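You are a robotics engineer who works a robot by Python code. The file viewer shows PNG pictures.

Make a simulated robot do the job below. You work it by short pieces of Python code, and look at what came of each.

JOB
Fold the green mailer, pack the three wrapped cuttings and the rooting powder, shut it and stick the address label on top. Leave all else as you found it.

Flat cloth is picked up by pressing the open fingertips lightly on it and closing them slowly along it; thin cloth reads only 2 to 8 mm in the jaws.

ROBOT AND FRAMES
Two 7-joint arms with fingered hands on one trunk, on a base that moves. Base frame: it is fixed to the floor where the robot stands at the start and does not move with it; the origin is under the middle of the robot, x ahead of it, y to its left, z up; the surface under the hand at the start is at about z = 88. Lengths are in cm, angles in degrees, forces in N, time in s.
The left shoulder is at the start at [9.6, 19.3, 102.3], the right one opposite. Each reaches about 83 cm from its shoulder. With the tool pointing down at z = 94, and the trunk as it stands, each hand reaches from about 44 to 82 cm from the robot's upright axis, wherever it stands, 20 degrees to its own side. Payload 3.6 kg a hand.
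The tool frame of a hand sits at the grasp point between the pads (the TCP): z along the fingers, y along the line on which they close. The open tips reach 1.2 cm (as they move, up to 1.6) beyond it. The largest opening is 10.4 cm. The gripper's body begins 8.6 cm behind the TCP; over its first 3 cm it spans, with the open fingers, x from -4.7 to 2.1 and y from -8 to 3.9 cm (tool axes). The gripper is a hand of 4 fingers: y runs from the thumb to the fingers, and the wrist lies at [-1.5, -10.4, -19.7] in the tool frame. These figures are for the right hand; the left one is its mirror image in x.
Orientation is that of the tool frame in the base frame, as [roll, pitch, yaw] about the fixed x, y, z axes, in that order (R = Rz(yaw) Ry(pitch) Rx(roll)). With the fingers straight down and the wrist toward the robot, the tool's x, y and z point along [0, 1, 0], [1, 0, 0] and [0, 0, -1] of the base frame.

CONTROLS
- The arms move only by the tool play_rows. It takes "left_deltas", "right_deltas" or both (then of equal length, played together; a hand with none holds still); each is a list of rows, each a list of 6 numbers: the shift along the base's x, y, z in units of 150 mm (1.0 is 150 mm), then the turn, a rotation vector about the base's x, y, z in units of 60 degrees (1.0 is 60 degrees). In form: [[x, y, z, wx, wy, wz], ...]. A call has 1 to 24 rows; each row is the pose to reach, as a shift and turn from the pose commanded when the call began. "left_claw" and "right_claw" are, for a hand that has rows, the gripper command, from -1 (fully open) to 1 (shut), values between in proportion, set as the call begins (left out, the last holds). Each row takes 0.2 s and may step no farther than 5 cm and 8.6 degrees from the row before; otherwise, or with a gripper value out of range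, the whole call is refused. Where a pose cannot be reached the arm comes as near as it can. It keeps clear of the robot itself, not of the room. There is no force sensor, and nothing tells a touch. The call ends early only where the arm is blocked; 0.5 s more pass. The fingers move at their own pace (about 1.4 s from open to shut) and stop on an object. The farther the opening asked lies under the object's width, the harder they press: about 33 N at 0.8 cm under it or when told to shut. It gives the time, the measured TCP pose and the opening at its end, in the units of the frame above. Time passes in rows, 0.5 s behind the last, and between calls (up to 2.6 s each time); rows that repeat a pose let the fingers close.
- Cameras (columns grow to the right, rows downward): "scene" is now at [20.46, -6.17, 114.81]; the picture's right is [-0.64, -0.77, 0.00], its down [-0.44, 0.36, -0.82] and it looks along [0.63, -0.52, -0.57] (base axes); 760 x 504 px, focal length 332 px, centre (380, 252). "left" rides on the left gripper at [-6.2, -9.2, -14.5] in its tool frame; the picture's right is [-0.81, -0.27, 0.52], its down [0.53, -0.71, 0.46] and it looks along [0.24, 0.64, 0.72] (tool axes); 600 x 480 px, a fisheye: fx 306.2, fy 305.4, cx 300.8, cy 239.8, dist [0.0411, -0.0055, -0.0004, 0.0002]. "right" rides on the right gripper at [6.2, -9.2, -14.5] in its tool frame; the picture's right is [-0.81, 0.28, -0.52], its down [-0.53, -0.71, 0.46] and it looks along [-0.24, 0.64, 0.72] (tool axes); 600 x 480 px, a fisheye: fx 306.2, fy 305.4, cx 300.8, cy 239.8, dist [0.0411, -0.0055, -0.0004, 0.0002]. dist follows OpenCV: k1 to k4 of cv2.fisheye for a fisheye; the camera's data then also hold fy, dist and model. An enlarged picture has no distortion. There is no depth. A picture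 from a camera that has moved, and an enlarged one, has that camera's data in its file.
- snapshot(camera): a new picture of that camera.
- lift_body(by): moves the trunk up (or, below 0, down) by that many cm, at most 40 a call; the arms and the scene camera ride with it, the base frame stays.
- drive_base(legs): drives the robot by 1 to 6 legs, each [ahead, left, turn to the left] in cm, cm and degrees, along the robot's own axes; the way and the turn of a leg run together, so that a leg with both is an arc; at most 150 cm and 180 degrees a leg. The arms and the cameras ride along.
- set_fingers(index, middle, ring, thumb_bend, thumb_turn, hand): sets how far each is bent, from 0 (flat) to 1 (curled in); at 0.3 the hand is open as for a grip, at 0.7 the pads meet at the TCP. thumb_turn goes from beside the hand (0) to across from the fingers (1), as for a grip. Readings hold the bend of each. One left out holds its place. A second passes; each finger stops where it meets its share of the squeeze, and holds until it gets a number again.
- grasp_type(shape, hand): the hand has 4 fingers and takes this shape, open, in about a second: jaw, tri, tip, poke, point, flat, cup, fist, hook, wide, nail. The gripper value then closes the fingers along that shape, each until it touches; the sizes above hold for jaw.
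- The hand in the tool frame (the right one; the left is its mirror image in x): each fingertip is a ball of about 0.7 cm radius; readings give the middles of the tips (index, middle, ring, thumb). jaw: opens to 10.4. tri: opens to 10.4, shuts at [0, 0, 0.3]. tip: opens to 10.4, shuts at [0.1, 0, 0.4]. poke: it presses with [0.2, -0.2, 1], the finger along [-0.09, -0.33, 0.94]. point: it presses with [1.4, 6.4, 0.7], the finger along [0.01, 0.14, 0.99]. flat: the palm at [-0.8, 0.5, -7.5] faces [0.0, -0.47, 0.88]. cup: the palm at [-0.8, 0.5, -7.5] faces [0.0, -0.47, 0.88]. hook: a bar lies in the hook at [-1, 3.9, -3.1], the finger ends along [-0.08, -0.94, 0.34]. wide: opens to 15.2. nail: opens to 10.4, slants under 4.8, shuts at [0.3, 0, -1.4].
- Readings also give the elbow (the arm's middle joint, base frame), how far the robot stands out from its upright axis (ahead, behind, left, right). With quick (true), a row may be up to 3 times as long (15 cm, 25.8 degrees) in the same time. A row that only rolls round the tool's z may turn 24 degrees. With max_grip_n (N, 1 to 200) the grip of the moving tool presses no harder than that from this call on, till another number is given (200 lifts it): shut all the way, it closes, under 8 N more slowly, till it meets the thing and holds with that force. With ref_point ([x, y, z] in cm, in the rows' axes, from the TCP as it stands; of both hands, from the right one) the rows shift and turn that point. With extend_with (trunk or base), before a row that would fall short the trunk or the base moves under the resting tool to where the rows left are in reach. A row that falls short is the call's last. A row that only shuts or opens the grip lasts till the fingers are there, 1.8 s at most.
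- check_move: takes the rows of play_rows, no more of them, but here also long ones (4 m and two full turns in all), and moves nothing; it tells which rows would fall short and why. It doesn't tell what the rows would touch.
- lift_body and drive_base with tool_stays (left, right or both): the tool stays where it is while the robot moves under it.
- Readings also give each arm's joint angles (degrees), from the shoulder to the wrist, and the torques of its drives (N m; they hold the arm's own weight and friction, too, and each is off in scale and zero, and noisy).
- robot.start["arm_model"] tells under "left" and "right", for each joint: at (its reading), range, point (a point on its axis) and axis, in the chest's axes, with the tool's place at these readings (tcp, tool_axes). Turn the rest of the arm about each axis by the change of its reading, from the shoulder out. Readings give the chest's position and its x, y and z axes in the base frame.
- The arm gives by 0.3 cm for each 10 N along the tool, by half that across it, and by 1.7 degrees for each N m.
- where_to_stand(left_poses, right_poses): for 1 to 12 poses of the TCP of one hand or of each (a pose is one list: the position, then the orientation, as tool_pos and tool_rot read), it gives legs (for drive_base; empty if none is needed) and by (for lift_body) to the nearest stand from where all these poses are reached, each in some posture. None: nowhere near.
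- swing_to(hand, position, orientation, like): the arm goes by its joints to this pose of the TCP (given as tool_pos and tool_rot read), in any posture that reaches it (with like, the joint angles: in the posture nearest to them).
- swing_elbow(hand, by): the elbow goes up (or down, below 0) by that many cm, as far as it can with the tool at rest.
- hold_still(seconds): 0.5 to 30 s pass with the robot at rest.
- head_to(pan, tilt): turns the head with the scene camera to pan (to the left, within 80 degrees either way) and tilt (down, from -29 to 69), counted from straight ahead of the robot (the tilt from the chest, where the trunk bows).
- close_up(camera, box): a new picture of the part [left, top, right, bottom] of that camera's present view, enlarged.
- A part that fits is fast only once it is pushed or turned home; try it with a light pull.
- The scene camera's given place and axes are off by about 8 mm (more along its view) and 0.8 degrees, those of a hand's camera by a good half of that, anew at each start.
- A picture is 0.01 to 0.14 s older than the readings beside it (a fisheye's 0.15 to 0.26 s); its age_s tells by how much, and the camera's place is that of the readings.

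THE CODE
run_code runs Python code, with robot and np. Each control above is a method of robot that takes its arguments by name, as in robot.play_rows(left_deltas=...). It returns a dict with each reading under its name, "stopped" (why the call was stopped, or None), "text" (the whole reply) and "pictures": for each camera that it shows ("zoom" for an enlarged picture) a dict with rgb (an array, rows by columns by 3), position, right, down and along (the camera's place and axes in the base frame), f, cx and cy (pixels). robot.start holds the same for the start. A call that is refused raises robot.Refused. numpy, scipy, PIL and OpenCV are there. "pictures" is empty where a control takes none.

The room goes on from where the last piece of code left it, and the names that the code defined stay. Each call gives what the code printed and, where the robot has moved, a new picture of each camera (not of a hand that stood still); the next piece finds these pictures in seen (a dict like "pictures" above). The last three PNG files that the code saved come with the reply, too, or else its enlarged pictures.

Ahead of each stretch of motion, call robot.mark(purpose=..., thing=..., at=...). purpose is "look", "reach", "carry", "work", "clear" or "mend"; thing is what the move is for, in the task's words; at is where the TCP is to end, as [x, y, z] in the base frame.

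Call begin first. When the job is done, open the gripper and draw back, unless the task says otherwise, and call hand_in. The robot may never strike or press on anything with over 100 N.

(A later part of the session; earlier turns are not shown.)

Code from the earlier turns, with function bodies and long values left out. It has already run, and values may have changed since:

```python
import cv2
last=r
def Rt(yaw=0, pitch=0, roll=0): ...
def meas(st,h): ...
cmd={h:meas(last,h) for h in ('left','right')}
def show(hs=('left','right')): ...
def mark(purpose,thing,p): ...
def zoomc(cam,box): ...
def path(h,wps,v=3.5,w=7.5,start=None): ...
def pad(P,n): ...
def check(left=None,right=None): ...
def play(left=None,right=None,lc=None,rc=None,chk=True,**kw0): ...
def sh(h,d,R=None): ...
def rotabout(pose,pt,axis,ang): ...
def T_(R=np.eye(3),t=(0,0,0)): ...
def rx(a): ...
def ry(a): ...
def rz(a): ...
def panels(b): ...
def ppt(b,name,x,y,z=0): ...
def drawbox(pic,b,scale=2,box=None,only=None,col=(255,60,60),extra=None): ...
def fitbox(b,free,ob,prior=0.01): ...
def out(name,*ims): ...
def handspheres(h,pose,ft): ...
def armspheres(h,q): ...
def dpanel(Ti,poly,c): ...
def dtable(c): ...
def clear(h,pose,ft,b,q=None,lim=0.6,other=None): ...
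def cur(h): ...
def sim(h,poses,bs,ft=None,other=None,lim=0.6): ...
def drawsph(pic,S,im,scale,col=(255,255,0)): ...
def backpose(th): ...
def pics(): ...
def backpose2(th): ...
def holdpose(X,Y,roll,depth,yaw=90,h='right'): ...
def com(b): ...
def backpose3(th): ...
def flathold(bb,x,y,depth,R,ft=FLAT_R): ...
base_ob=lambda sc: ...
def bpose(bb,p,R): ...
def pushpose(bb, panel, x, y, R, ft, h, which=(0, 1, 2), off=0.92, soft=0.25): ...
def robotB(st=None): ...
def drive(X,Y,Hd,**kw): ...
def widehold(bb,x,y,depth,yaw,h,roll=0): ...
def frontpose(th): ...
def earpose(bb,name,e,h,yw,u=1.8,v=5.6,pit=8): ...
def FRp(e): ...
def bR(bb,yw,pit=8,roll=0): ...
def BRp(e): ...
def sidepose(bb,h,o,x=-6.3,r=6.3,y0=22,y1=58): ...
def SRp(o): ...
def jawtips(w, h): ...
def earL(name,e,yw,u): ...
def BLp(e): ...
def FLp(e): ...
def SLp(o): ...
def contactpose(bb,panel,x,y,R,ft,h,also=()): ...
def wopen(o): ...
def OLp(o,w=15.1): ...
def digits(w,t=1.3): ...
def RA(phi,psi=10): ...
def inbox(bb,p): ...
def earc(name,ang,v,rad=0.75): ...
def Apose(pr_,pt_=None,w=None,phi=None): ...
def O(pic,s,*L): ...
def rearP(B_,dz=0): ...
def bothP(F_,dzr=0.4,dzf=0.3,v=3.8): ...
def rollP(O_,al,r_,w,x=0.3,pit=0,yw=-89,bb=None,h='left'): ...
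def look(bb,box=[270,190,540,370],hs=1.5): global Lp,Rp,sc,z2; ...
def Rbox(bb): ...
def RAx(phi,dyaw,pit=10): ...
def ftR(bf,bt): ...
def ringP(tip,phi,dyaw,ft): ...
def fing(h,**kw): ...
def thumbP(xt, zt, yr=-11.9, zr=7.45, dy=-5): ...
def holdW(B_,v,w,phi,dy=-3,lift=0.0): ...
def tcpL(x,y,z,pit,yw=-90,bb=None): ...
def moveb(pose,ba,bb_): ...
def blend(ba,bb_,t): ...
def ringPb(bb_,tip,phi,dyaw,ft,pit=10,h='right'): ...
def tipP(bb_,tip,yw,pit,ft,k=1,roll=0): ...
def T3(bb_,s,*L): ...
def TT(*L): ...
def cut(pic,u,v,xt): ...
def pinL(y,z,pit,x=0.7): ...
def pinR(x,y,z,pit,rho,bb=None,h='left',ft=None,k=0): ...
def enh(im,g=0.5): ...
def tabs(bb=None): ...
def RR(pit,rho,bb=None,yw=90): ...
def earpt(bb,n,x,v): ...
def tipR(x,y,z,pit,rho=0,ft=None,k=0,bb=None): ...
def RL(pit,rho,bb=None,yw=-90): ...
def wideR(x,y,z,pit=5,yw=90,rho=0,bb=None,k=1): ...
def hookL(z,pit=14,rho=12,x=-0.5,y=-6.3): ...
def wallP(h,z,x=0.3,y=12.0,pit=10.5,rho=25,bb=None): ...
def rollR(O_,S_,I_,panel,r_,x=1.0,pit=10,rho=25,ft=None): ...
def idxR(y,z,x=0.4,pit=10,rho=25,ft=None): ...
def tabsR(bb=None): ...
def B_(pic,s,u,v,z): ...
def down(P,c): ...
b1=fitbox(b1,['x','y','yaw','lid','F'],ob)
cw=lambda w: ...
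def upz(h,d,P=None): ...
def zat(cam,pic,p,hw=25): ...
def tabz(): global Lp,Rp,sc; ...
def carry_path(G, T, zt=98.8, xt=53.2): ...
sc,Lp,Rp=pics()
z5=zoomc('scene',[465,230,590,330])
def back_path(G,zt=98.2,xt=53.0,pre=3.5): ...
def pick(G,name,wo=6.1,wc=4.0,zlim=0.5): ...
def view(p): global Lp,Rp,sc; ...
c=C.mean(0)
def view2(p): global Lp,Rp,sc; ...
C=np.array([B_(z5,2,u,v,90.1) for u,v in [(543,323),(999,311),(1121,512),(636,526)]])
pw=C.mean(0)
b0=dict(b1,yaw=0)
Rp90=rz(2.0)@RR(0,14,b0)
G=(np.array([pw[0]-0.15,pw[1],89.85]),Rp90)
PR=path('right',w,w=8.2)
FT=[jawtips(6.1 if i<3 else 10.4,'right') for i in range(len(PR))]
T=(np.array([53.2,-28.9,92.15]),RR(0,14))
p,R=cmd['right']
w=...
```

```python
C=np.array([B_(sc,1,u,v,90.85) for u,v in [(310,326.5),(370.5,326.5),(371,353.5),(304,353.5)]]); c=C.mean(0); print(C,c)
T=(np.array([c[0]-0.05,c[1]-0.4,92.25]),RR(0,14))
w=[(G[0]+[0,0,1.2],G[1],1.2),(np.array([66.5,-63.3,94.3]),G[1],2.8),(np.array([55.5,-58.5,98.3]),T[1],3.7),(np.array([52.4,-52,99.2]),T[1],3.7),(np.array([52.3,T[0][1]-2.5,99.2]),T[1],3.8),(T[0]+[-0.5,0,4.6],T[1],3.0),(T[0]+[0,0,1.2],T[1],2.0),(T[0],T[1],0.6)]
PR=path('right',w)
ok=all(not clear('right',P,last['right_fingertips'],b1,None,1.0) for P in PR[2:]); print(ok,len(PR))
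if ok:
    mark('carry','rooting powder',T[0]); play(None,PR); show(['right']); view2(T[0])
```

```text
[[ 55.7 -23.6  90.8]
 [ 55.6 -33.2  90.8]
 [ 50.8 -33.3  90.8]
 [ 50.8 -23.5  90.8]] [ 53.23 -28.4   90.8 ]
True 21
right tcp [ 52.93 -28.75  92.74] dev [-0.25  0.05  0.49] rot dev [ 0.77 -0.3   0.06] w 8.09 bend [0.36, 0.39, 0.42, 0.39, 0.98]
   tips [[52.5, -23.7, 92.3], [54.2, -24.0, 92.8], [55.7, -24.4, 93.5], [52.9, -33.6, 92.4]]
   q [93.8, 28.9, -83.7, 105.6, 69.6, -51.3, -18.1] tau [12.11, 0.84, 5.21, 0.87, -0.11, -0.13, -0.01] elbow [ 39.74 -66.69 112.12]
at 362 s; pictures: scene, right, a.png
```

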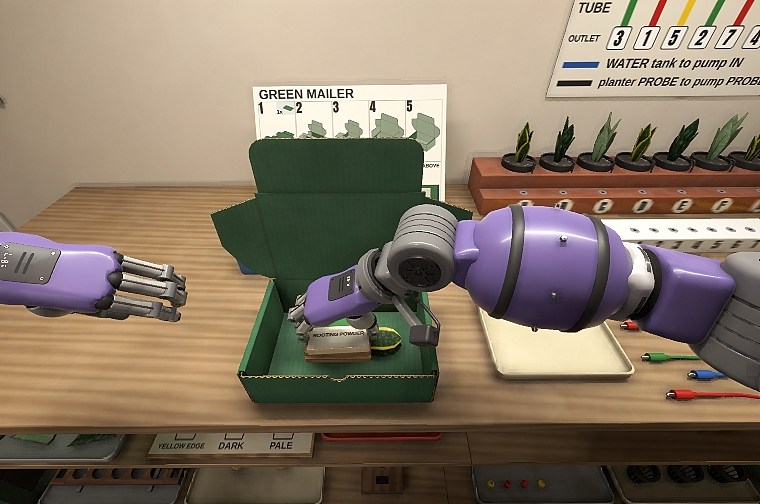

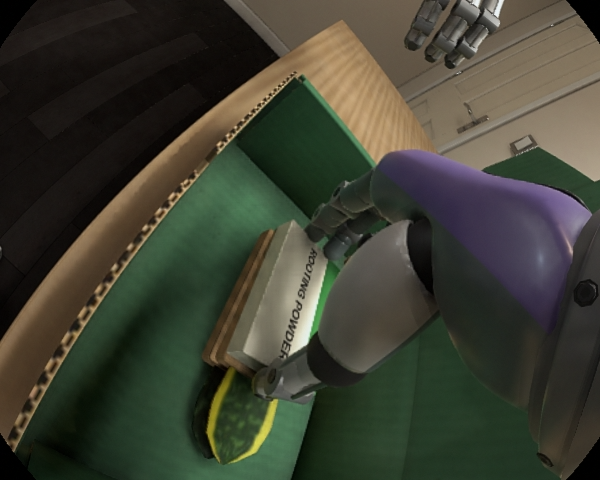

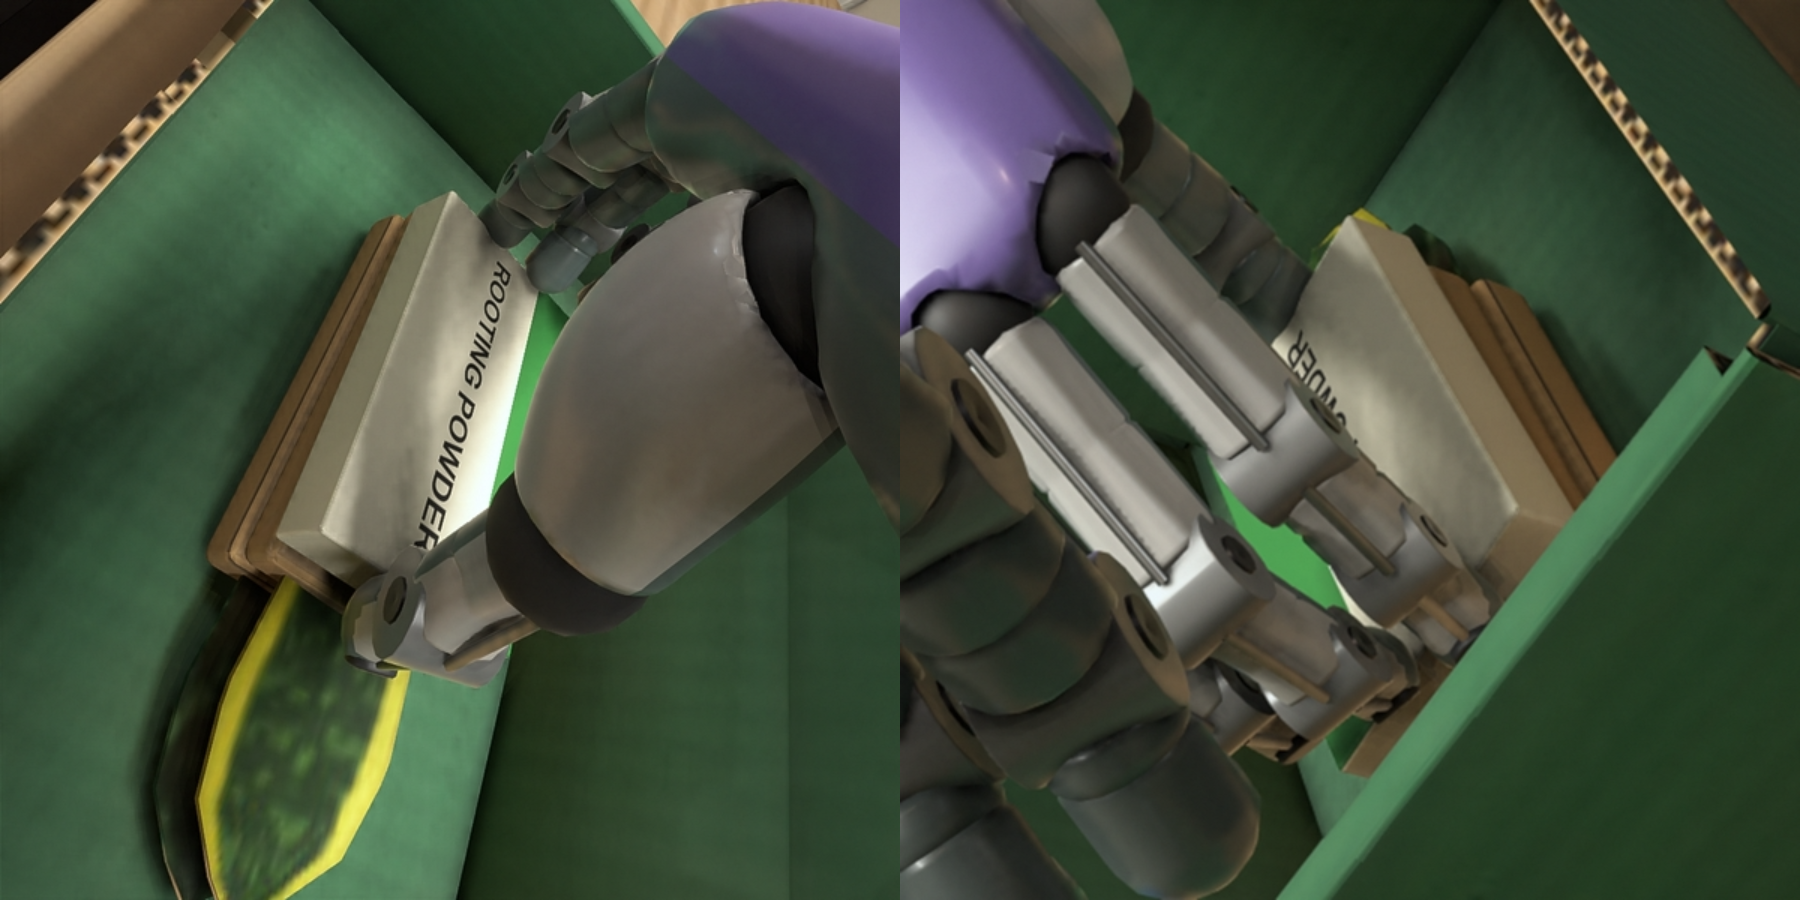

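```python
z5=zoomc('scene',[465,230,590,330])
p,R=cmd['right']; p1=p+[0,0,0.3]
mark('clear','rooting powder laid in the mailer',[51.6,-31,99.3])
play(None,[(p1,R)]*3+path('right',[(p1+[-0.5,0,4.0],R,2.0),(np.array([51.8,-31,99.3]),RR(0,13,b0,yw=84),3.4)],start=(p1,R)),rc=cw(10.0))
G=(np.array([75.55,-63.8,89.5]),Rt(-3.4,2,0))
w=[(np.array([51.6,-50,99.3]),RR(0,9,b0,yw=48),4.0),(np.array([57.5,-58.5,98.]),RR(0,5,b0,yw=24),3.8),(G[0]+[-1.0,0,4.0],G[1],3.8)]
PR=path('right',w,w=8.2)
ok=all(not clear('right',P,jawtips(7 if i>1 else 10,'right'),b1,None,1.2) for i,P in enumerate(PR)); print(ok,len(PR))
if ok:
    mark('reach','PALE wrapped cutting',G[0]); play(None,PR,rc=cw(6.1)); show(['right']); view(G[0])
    z2=zoomc('scene',[270,290,410,385]); out('b.png',cv2.resize(z2['rgb'],None,fx=2,fy=2))
```

```text
True 13
right tcp [ 74.45 -64.01  93.59] dev [-0.1  -0.21  0.09] rot dev [ 0.01  0.2  -0.1 ] w 6.22 bend [0.46, 0.46, 0.47, 0.46, 1.0]
   tips [[78.2, -63.6, 93.3], [78.2, -65.3, 93.3], [78.1, -67.1, 93.7], [70.6, -63.8, 93.2]]
   q [94.5, 44.3, -73.4, 69.6, 55.7, -54.3, 34.2] tau [16.95, 2.66, 7.39, 1.72, -0.28, 0.66, 0.04] elbow [ 35.8  -73.72 114.55]
at 367 s; pictures: scene, right, a.png, b.png
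```

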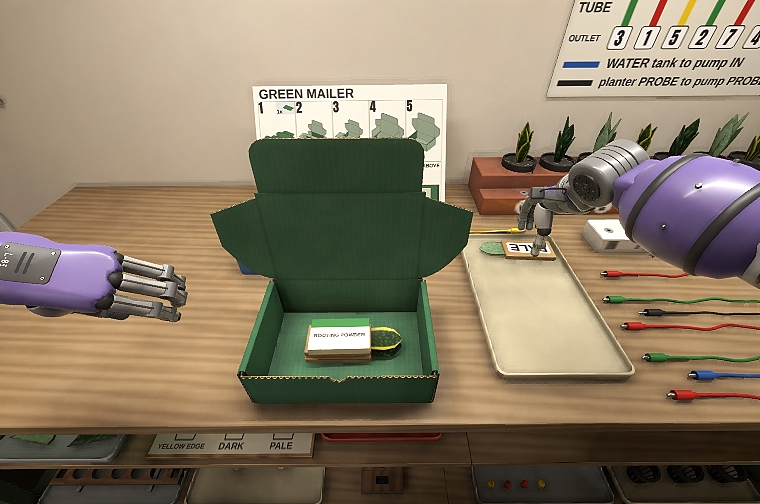

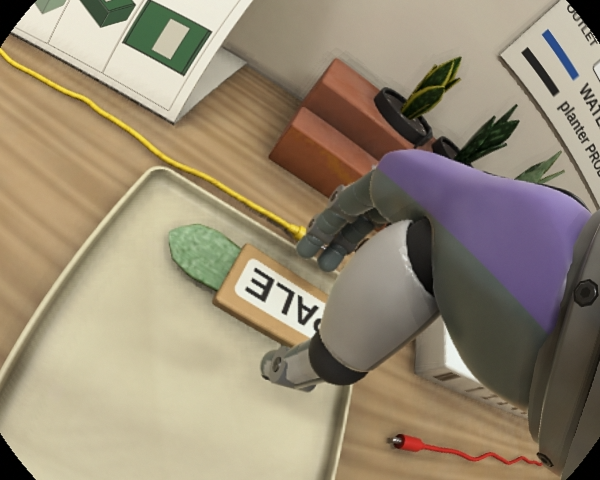

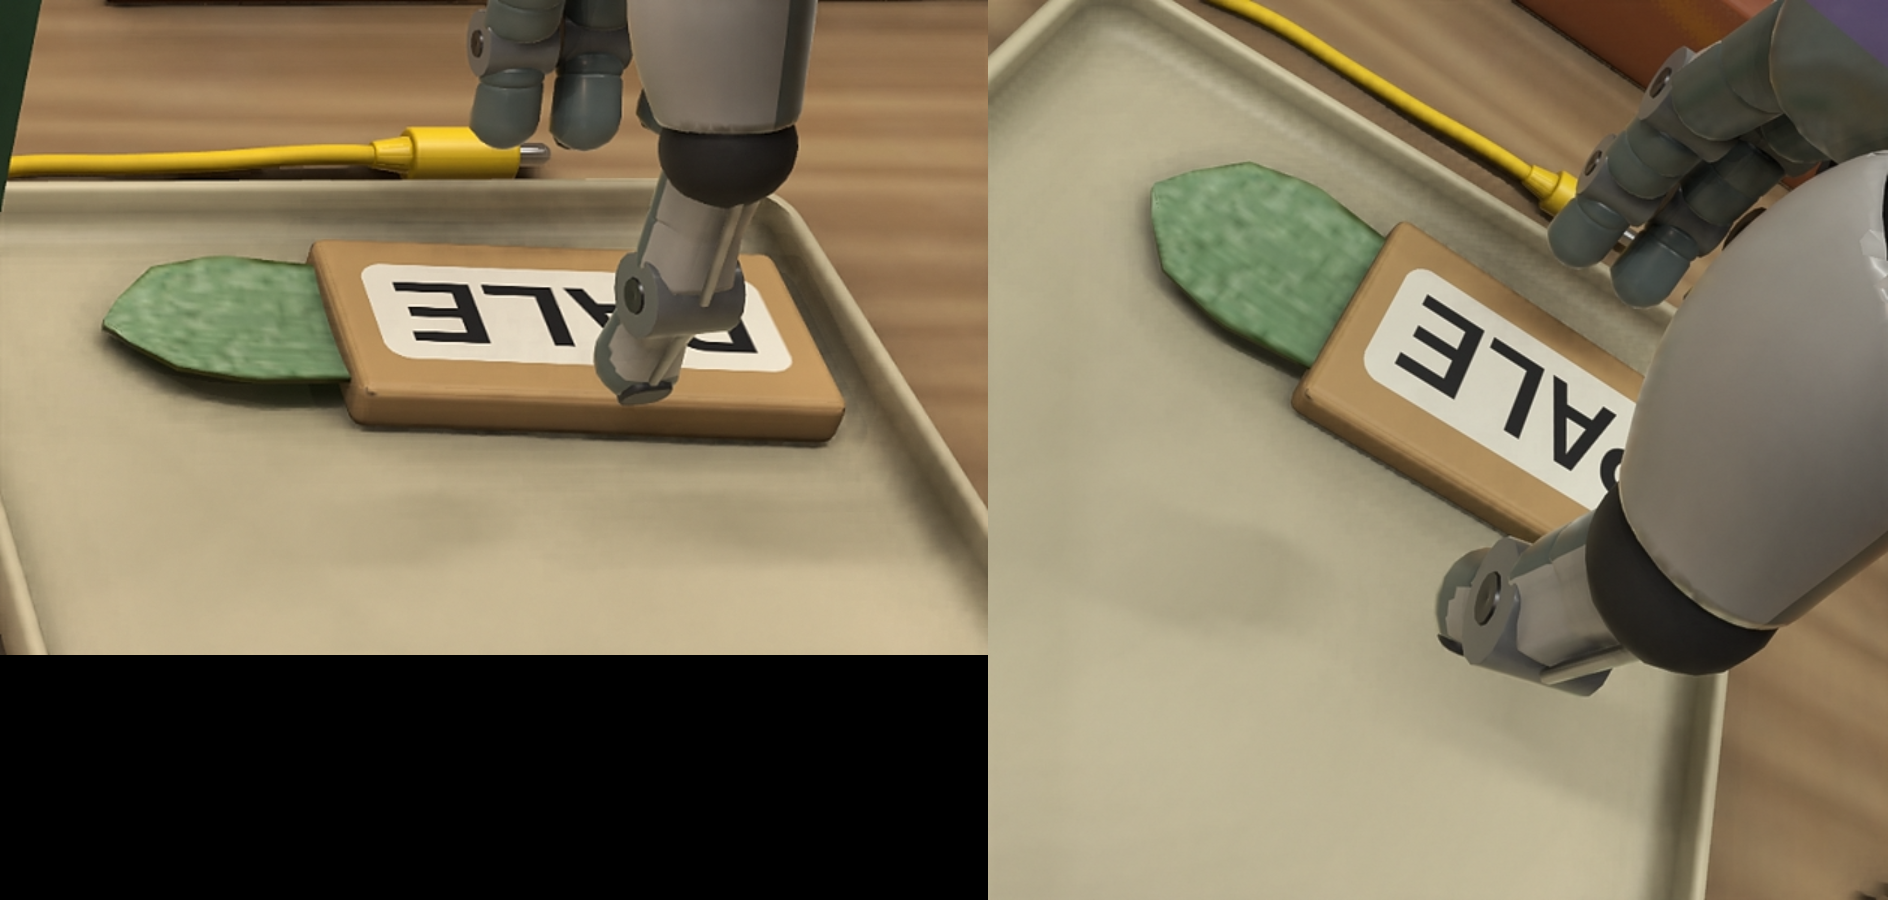

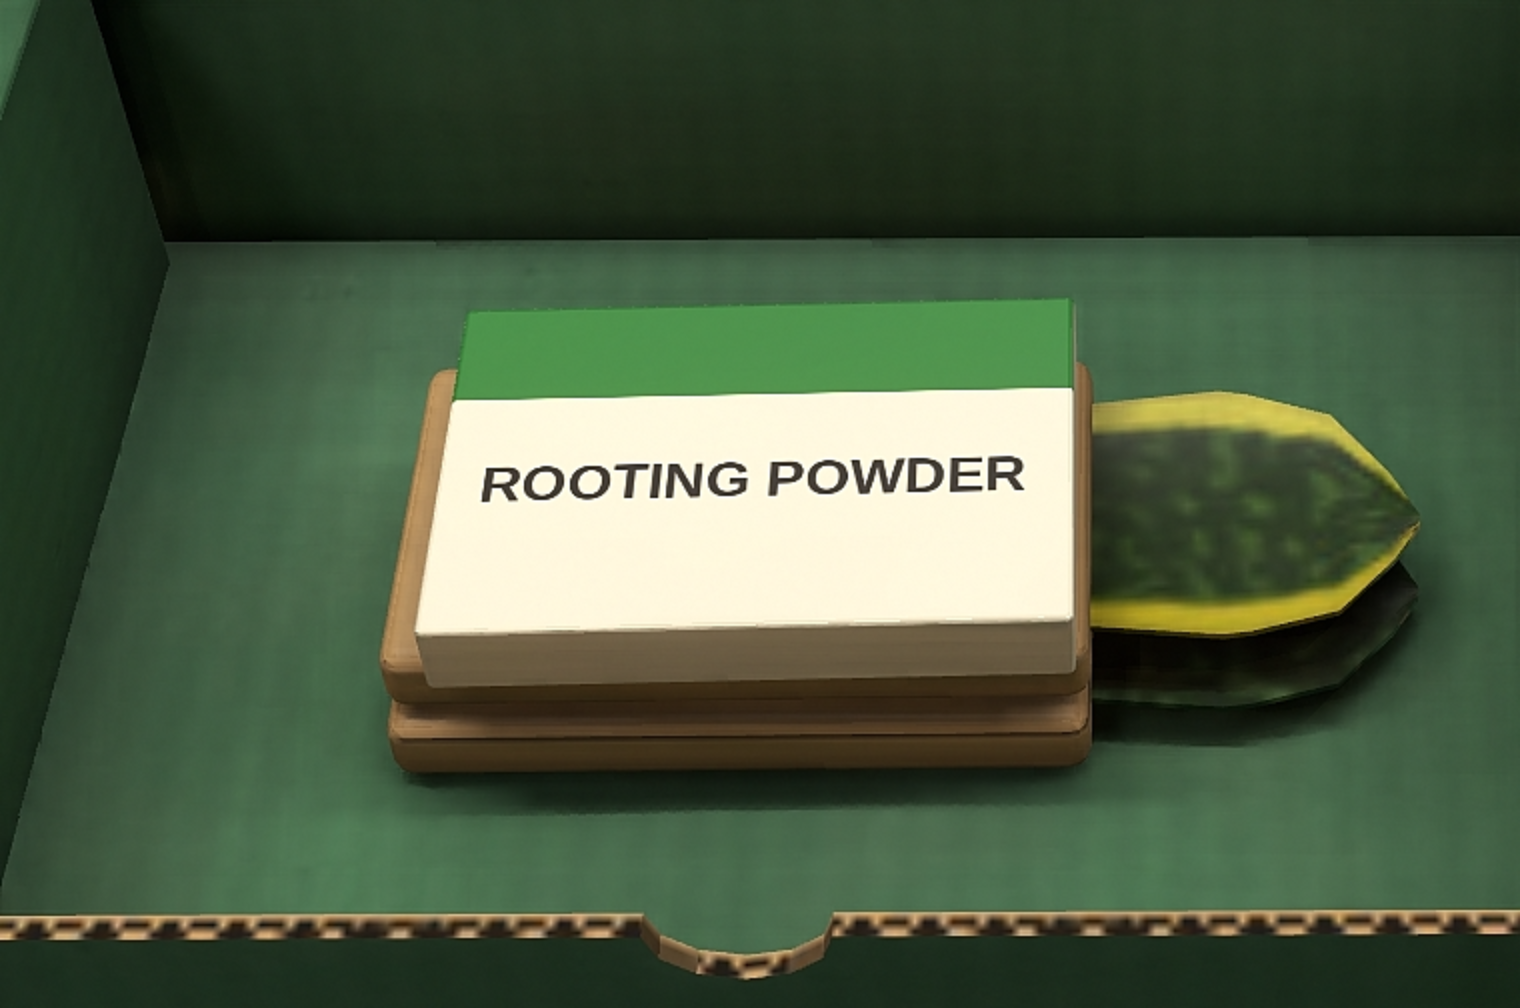

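```python
print([B_(Rp,1,u,v,89.8).tolist() for u,v in [(246,244),(215,299),(325,293),(288,344)]],[B_(Rp,1,u,v,89.6).tolist() for u,v in [(250,213),(290,238)]])
pw2=np.array([B_(z2,2,u,v,92.5) for u,v in [(468,312),(1071,298),(1072,619),(415,633)]]); print(pw2,pw2.mean(0))
G=(np.array([75.5,-63.6,89.5]),Rt(-3.4,2,0))
play(None,path('right',[(G[0]+[-0.05,0,1.8],G[1],2.6),(G[0],G[1],0.9)]),rc=cw(6.1))
show(['right'])
if meas(last,'right')[0][2]-G[0][2]<0.5:
    play(None,[G],rc=cw(4.0),max_grip_n=15); show(['right'])
view(G[0])
```

```text
[[78.9, -60.6, 89.8], [74.1, -60.2, 89.8], [78.5, -67.6, 89.8], [73.5, -65.7, 89.8]] [[81.9, -60.0, 89.6], [81.7, -63.7, 89.6]]
[[ 55.8 -24.2  92.5]
 [ 55.9 -33.   92.5]
 [ 50.5 -33.1  92.5]
 [ 50.4 -24.3  92.5]] [ 53.15 -28.65  92.5 ]
right tcp [ 75.44 -63.7   90.01] dev [-0.06 -0.1   0.51] rot dev [-0.01 -0.1  -0.1 ] w 6.18 bend [0.46, 0.46, 0.47, 0.46, 1.0]
   tips [[79.3, -63.3, 89.8], [79.2, -64.9, 89.8], [79.1, -66.7, 90.1], [71.6, -63.4, 89.6]]
   q [91.5, 40.5, -73.4, 63.2, 54.1, -49.5, 33.0] tau [15.69, 1.45, 5.64, 1.22, 0.01, 0.2, -0.05] elbow [ 36.49 -72.1  113.13]
at 368 s; pictures: scene, right, a.png
```

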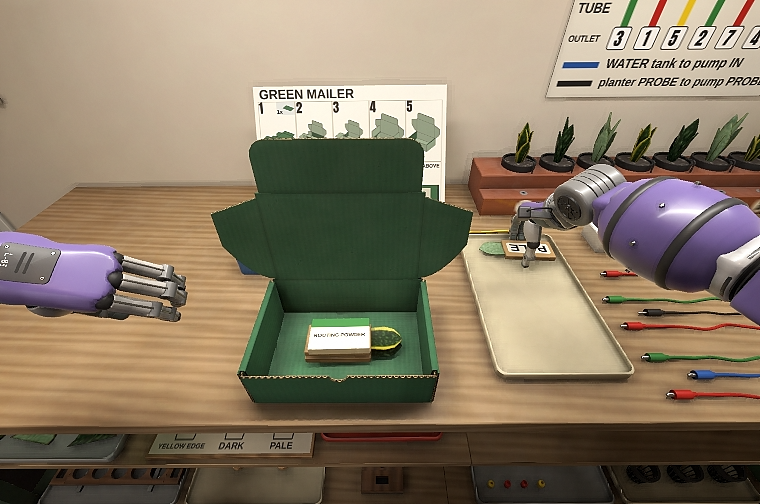

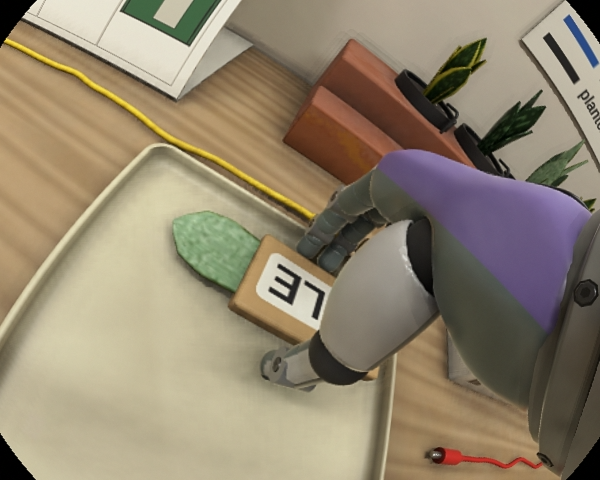

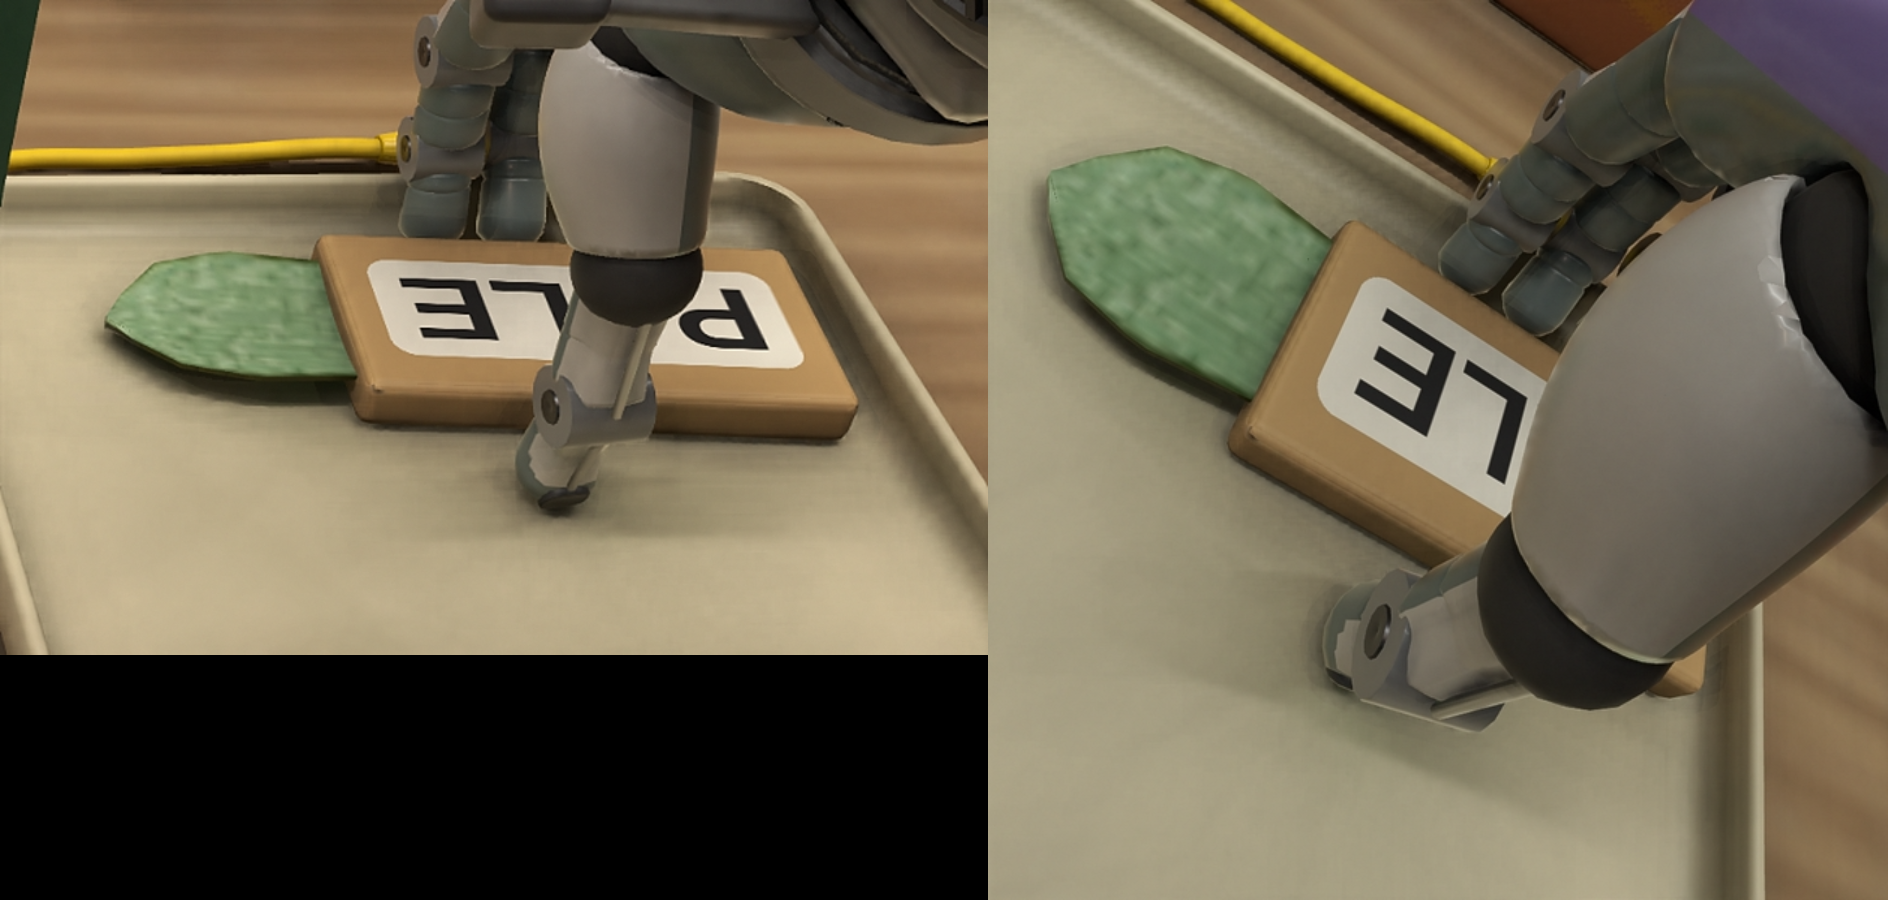

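```python
G=(np.array([76.25,-63.6,89.6]),Rt(-3.8,1.5,0))
play(None,[(np.array([76.1,-63.6,89.85]),G[1]),G])
show(['right'])
if meas(last,'right')[0][2]<89.98:
    play(None,[G],rc=cw(4.0),max_grip_n=15); show(['right'])
view(G[0])
```

```text
right tcp [ 75.93 -63.61  89.82] dev [-0.32 -0.01  0.22] rot dev [-0.02 -0.3   0.2 ] w 5.96 bend [0.48, 0.5, 0.47, 0.46, 0.99]
   tips [[79.6, -63.2, 89.6], [79.3, -64.9, 89.6], [79.6, -66.7, 89.9], [72.1, -63.3, 89.4]]
   q [92.0, 38.9, -73.3, 60.2, 55.1, -49.4, 31.1] tau [17.11, 1.83, 6.48, 1.69, -0.35, 0.99, 0.06] elbow [ 37.06 -71.46 112.87]
right tcp [ 76.09 -63.58  90.02] dev [-0.16  0.02  0.42] rot dev [-0.1   0.01 -0.  ] w 4.47 bend [0.52, 0.53, 0.53, 0.54, 1.0]
   tips [[79.1, -63.2, 89.8], [79.1, -64.9, 89.8], [78.8, -66.5, 90.1], [73.0, -63.3, 89.7]]
   q [92.1, 38.6, -73.2, 59.9, 55.1, -49.6, 31.3] tau [16.29, 1.57, 5.8, 1.88, -0.02, 0.31, -0.02] elbow [ 36.87 -71.11 112.73]
at 371 s; pictures: scene, right, a.png
```

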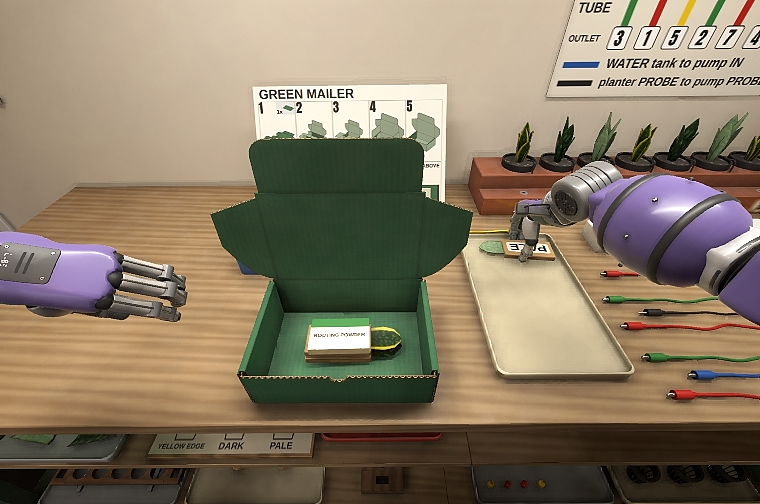

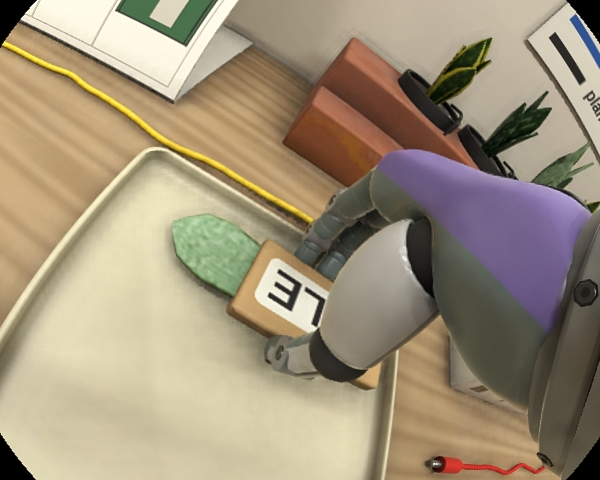

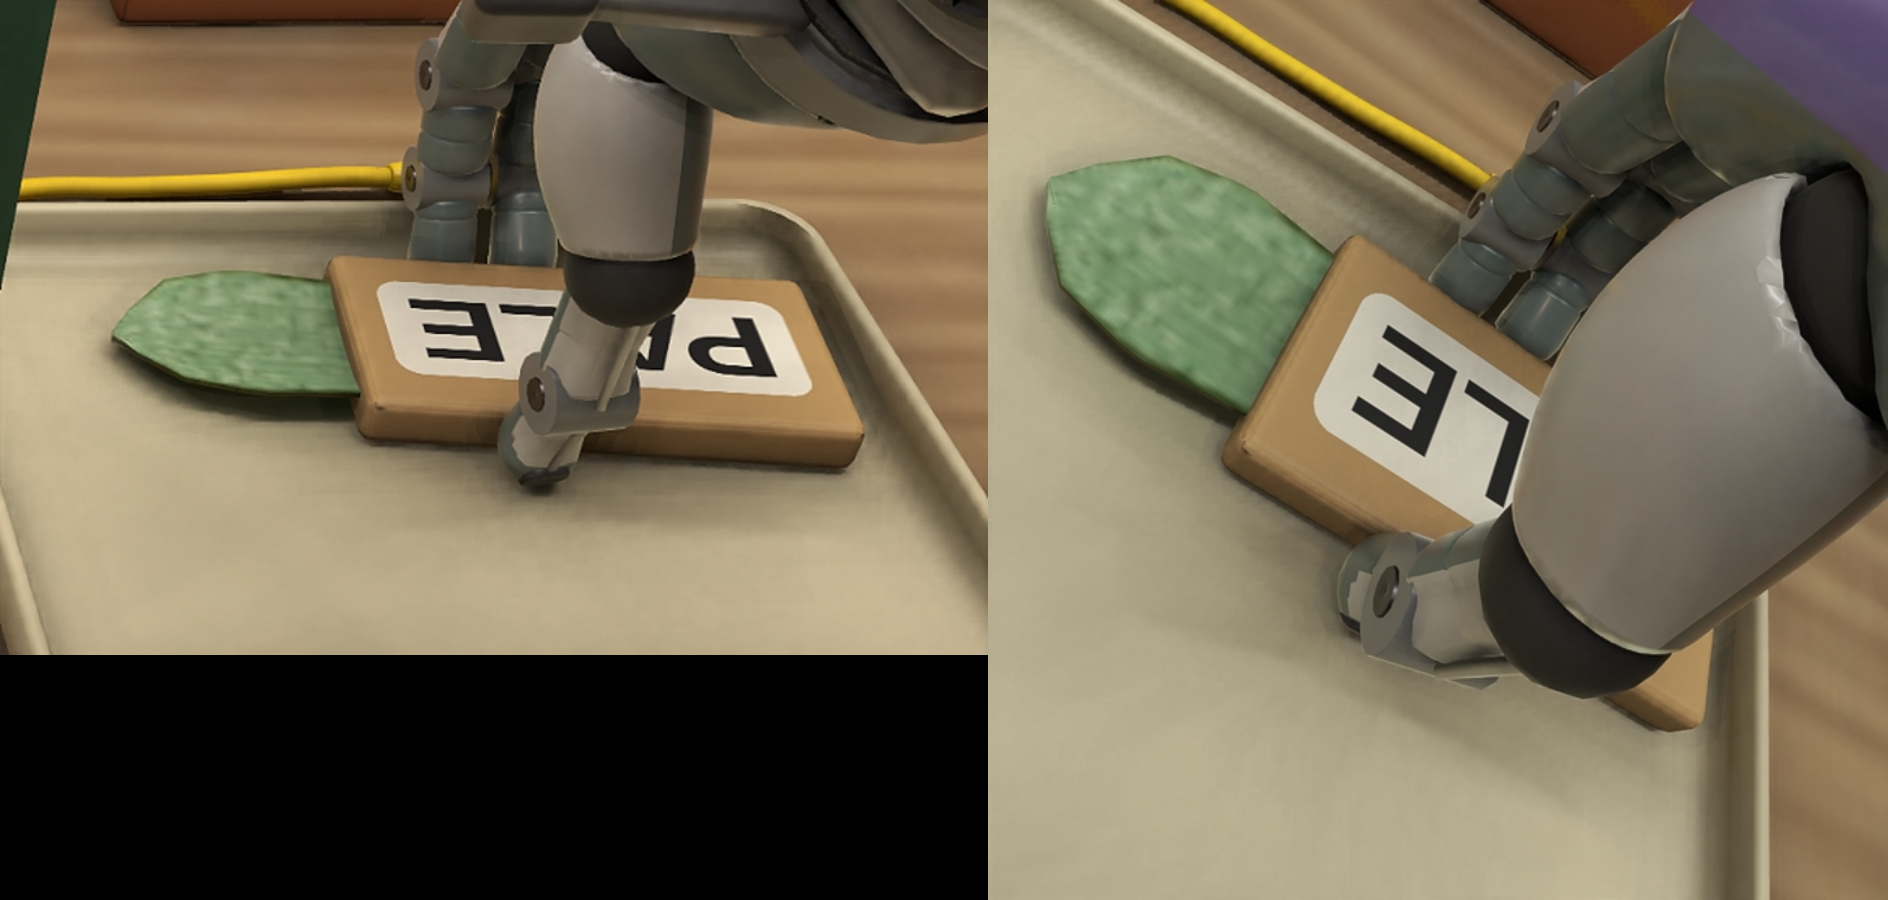

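```python
T=(np.array([53.35,-28.5,93.8]),Rt(1.0,1.5,0))
w=[(G[0]+[0,0,1.3],G[1],1.3),(np.array([74,-63.4,94.0]),G[1],2.8),(np.array([55.5,-58,98.0]),T[1],3.8),(np.array([53.0,-52,98.8]),T[1],3.6),(np.array([53.0,T[0][1]-2.2,98.8]),T[1],3.7),(T[0]+[-0.1,0,3.0],T[1],3.0),(T[0]+[0,0,1.0],T[1],2.0),(T[0],T[1],0.5)]
PR=path('right',w)
ok=all(not clear('right',P,last['right_fingertips'],b1,None,1.0) for P in PR[2:]); print(ok,len(PR))
if ok:
    mark('carry','PALE wrapped cutting',T[0]); play(None,PR); show(['right']); view2(T[0])
```

```text
True 22
right tcp [ 53.09 -28.4   93.91] dev [-0.26  0.1   0.11] rot dev [0.2 0.1 0. ] w 4.42 bend [0.53, 0.53, 0.54, 0.55, 1.0]
   tips [[56.1, -27.7, 93.7], [56.2, -29.5, 93.7], [56.0, -31.0, 94.0], [50.0, -28.5, 93.6]]
   q [92.1, 14.6, -84.5, 110.6, 31.8, -97.1, 87.9] tau [14.25, -1.51, 7.47, 1.92, -0.74, 0.16, 0.02] elbow [ 41.51 -59.01 110.89]
at 375 s; pictures: scene, right, a.png
```

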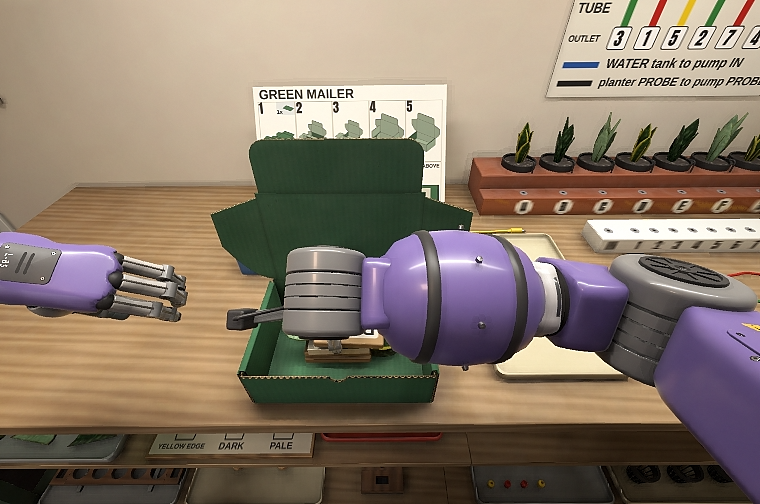

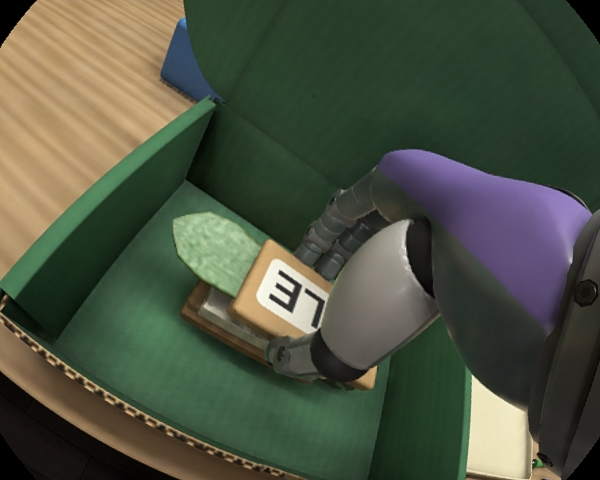

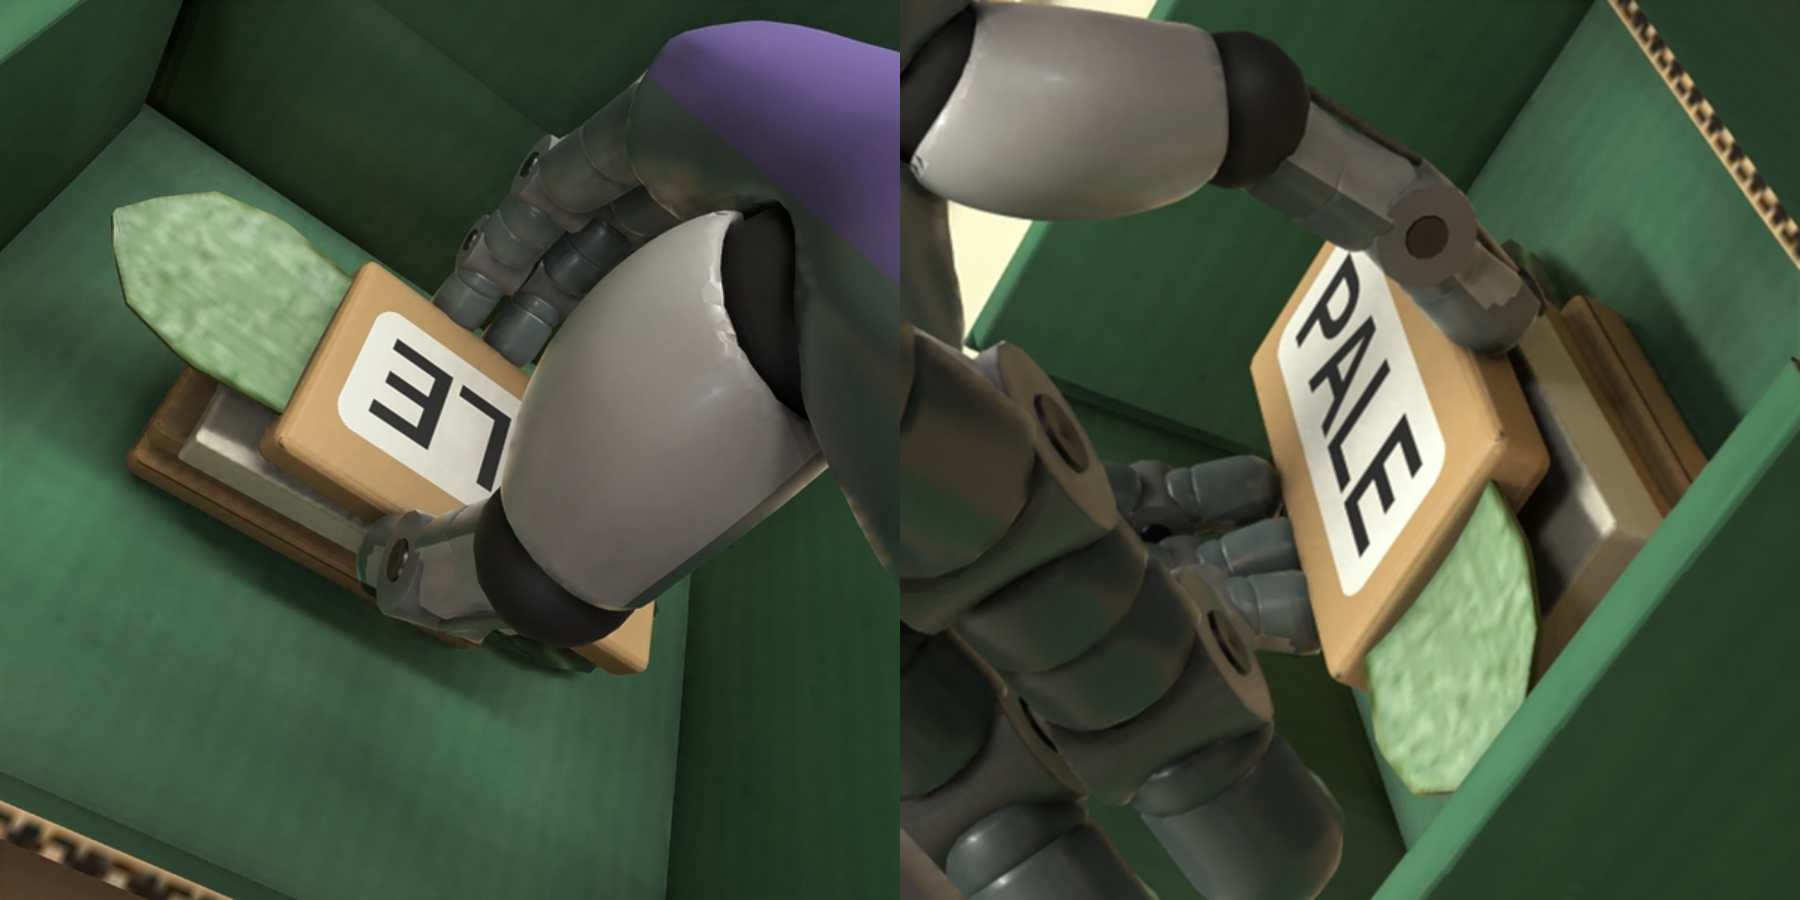

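```python
from scipy.optimize import brentq
def dense(h,pose,ft):
    S=handspheres(h,pose,ft); D=[]
    def chain(L,nm):
        for j in range(len(L)-1):
            for t in (0,.33,.66): D.append(('%s_%d'%(nm,25*(j+t)),L[j][1]*(1-t)+L[j+1][1]*t,L[j][2]*(1-t)+L[j+1][2]*t))
        D.append((nm+'_100',L[-1][1],L[-1][2]))
    for k in range(3): chain(S[5*k:5*k+5],'f%d'%k)
    chain([s for s in S if s[0].startswith('th_')],'th')
    return D+[s for s in S if s[0] in('palm','flange','wrist','cam')]
def sdist(PN,nm,S,side):
    # signed gap of spheres to a panel; side=+1: they belong on the inner (+z) side
    T,poly=PN[nm]; Ti=np.linalg.inv(T); best=(99,None,None)
    for s,c,r in S:
        l=Ti@np.r_[c,1]; dd=max(0,-cv2.pointPolygonTest(np.array(poly,np.float32)*100,(float(l[0]*100),float(l[1]*100)),True)/100)
        zz=side*(l[2]+.1)-.13
        g=(zz if dd==0 else np.hypot(dd,max(abs(l[2]+.1)-.13,0)))-r
        if g<best[0]: best=(g,s,np.round(l[:2],1))
    return best
def flapP(h,bb,yaw,pit,rho,w,u=10.5,d=4.0,gap=0.0,ft=None):
    s=1 if h=='left' else -1; nm='DL' if h=='left' else 'DR'; PN=panels(bb); ft=jawtips(w,h) if ft is None else np.array(ft)
    th=bb['lid']+bb['B']-90
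    R=(RL if h=='left' else RR)(pit,rho+th,bb,yw=-s*yaw)
    n=PN[nm][0][:3,2]; p=ppt(bb,nm,u,s*d,-0.98)-R@ft[3]
    for it in range(8):
        g=sdist(PN,nm,[x for x in dense(h,(p,R),ft) if x[0].startswith('th')],-1)[0]-gap
        if abs(g)<0.02: break
        p=p+n*g
    return p,R
def frep(h,bb,P,ft):
    PN=panels(bb); nm='DL' if h=='left' else 'DR'; D=dense(h,P,ft)
    F=[x for x in D if x[0][0]=='f' and x[0]!='flange']; Tn=[x for x in D if x[0].startswith('th')]; O_=[x for x in D if x[0] in('palm','flange','wrist','cam')]
    r={'th/flap':sdist(PN,nm,Tn,-1),'f/lid':sdist(PN,'lid',F,1),'f/flap':sdist(PN,nm,F,1),'f/tuck':sdist(PN,'tuck',F,1),'b/tuck':sdist(PN,'tuck',O_+Tn,1),'b/lid':sdist(PN,'lid',O_+Tn,1),'b/flap':sdist(PN,nm,O_,1)}
    return r
def fstr(r): return ' | '.join('%s %.1f %s%s'%(k,v[0],v[1],v[2] if k in('th/flap','f/lid') else '') for k,v in r.items())
for w,rho,pit in ((5.0,22,0),(6.5,22,0)):
    print('w',w,'rho',rho)
    for dl in (0,20,40,60,80,100):
        bb=dict(b1,DR=dl,DL=dl); ft=jawtips(w,'right')
        f=lambda yw: frep('right',bb,flapP('right',bb,yw,pit,rho,w),ft)['f/lid'][0]
        try: yw=brentq(f,50,160,xtol=0.3)
        except Exception as e: print(dl,'fail',f(50),f(160)); continue
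        P=flapP('right',bb,yw,pit,rho,w)
        print(dl,'yaw %.0f'%yw,np.round(inbox(b1,P[0]),1),fstr(frep('right',bb,P,ft)))
```

```text
w 5.0 rho 22
0 yaw 136 [  8.3 -12.9  17.7] th/flap -0.0 th_66[13.5 -4.7] | f/lid 0.0 f2_100[ 9.8 -8.7] | f/flap 1.4 f1_100 | f/tuck 1.3 f2_0 | b/tuck -0.3 palm | b/lid 1.5 palm | b/flap 2.2 palm
20 yaw 121 [  7.2 -12.7  18. ] th/flap -0.0 th_66[13.5 -5.1] | f/lid 0.0 f2_100[10.4 -8.6] | f/flap 1.9 f1_100 | f/tuck 1.4 f2_0 | b/tuck 0.7 palm | b/lid 2.1 palm | b/flap 2.8 palm
40 yaw 106 [  6.3 -12.1  18.4] th/flap -0.0 th_66[13.4 -5.4] | f/lid -0.0 f2_100[11.1 -8.2] | f/flap 2.3 f2_100 | f/tuck 1.5 f2_41 | b/tuck 1.2 palm | b/lid 2.8 palm | b/flap 3.5 palm
60 yaw 93 [  5.5 -10.9  18.7] th/flap -0.0 th_75[12.6 -5.2] | f/lid -0.0 f2_100[11.7 -7.5] | f/flap 3.0 f2_100 | f/tuck 0.9 f2_58 | b/tuck 1.7 palm | b/lid 3.4 th_100 | b/flap 4.1 palm
80 yaw 85 [ 5.1 -9.7 18.9] th/flap 0.0 th_100[10.5 -4. ] | f/lid -0.0 f2_100[12.  -6.7] | f/flap 3.8 f2_100 | f/tuck 0.6 f2_58 | b/tuck 2.0 palm | b/lid 3.3 th_100 | b/flap 4.5 palm
100 yaw 81 [ 4.9 -8.3 18.9] th/flap -0.0 th_100[10.5 -4. ] | f/lid 0.0 f2_100[12.2 -5.5] | f/flap 4.7 f0_100 | f/tuck 0.5 f2_58 | b/tuck 2.1 palm | b/lid 3.3 th_100 | b/flap 4.6 palm
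w 6.5 rho 22
0 yaw 131 [  8.3 -12.2  17.7] th/flap -0.0 th_66[13.5 -4.5] | f/lid 0.0 f2_100[ 9.6 -7.4] | f/flap 2.5 f1_100 | f/tuck 0.9 f2_0 | b/tuck -0.7 palm | b/lid 1.3 palm | b/flap 2.3 palm
20 yaw 118 [  7.3 -12.1  18. ] th/flap -0.0 th_66[13.5 -4.9] | f/lid 0.0 f2_100[10.3 -7.3] | f/flap 2.9 f1_100 | f/tuck 1.1 f2_0 | b/tuck 0.3 palm | b/lid 2.0 palm | b/flap 2.8 palm
40 yaw 105 [  6.4 -11.5  18.4] th/flap -0.0 th_66[13.4 -5.2] | f/lid 0.0 f2_100[11. -7.] | f/flap 3.5 f2_100 | f/tuck 1.4 f2_0 | b/tuck 1.1 palm | b/lid 2.8 palm | b/flap 3.5 palm
60 yaw 93 [  5.6 -10.4  18.7] th/flap -0.0 th_66[13.4 -5.4] | f/lid -0.0 f2_100[11.6 -6.3] | f/flap 4.2 f2_100 | f/tuck 1.0 f2_58 | b/tuck 1.6 palm | b/lid 3.4 palm | b/flap 4.3 palm
80 yaw 86 [ 5.1 -8.9 18.9] th/flap 0.0 th_100[10.5 -4. ] | f/lid -0.0 f2_100[12.  -5.1] | f/flap 5.3 f2_100 | f/tuck 0.7 f2_58 | b/tuck 2.0 palm | b/lid 3.3 th_100 | b/flap 4.9 palm
100 yaw 83 [ 4.9 -7.5 19. ] th/flap -0.0 th_100[10.5 -4. ] | f/lid -0.0 f2_100[12.2 -3.9] | f/flap 5.7 f0_0 | f/tuck 0.6 f2_66 | b/tuck 2.1 palm | b/lid 3.3 th_100 | b/flap 5.0 palm
at 375 s; pictures: none, as the robot has not moved
```

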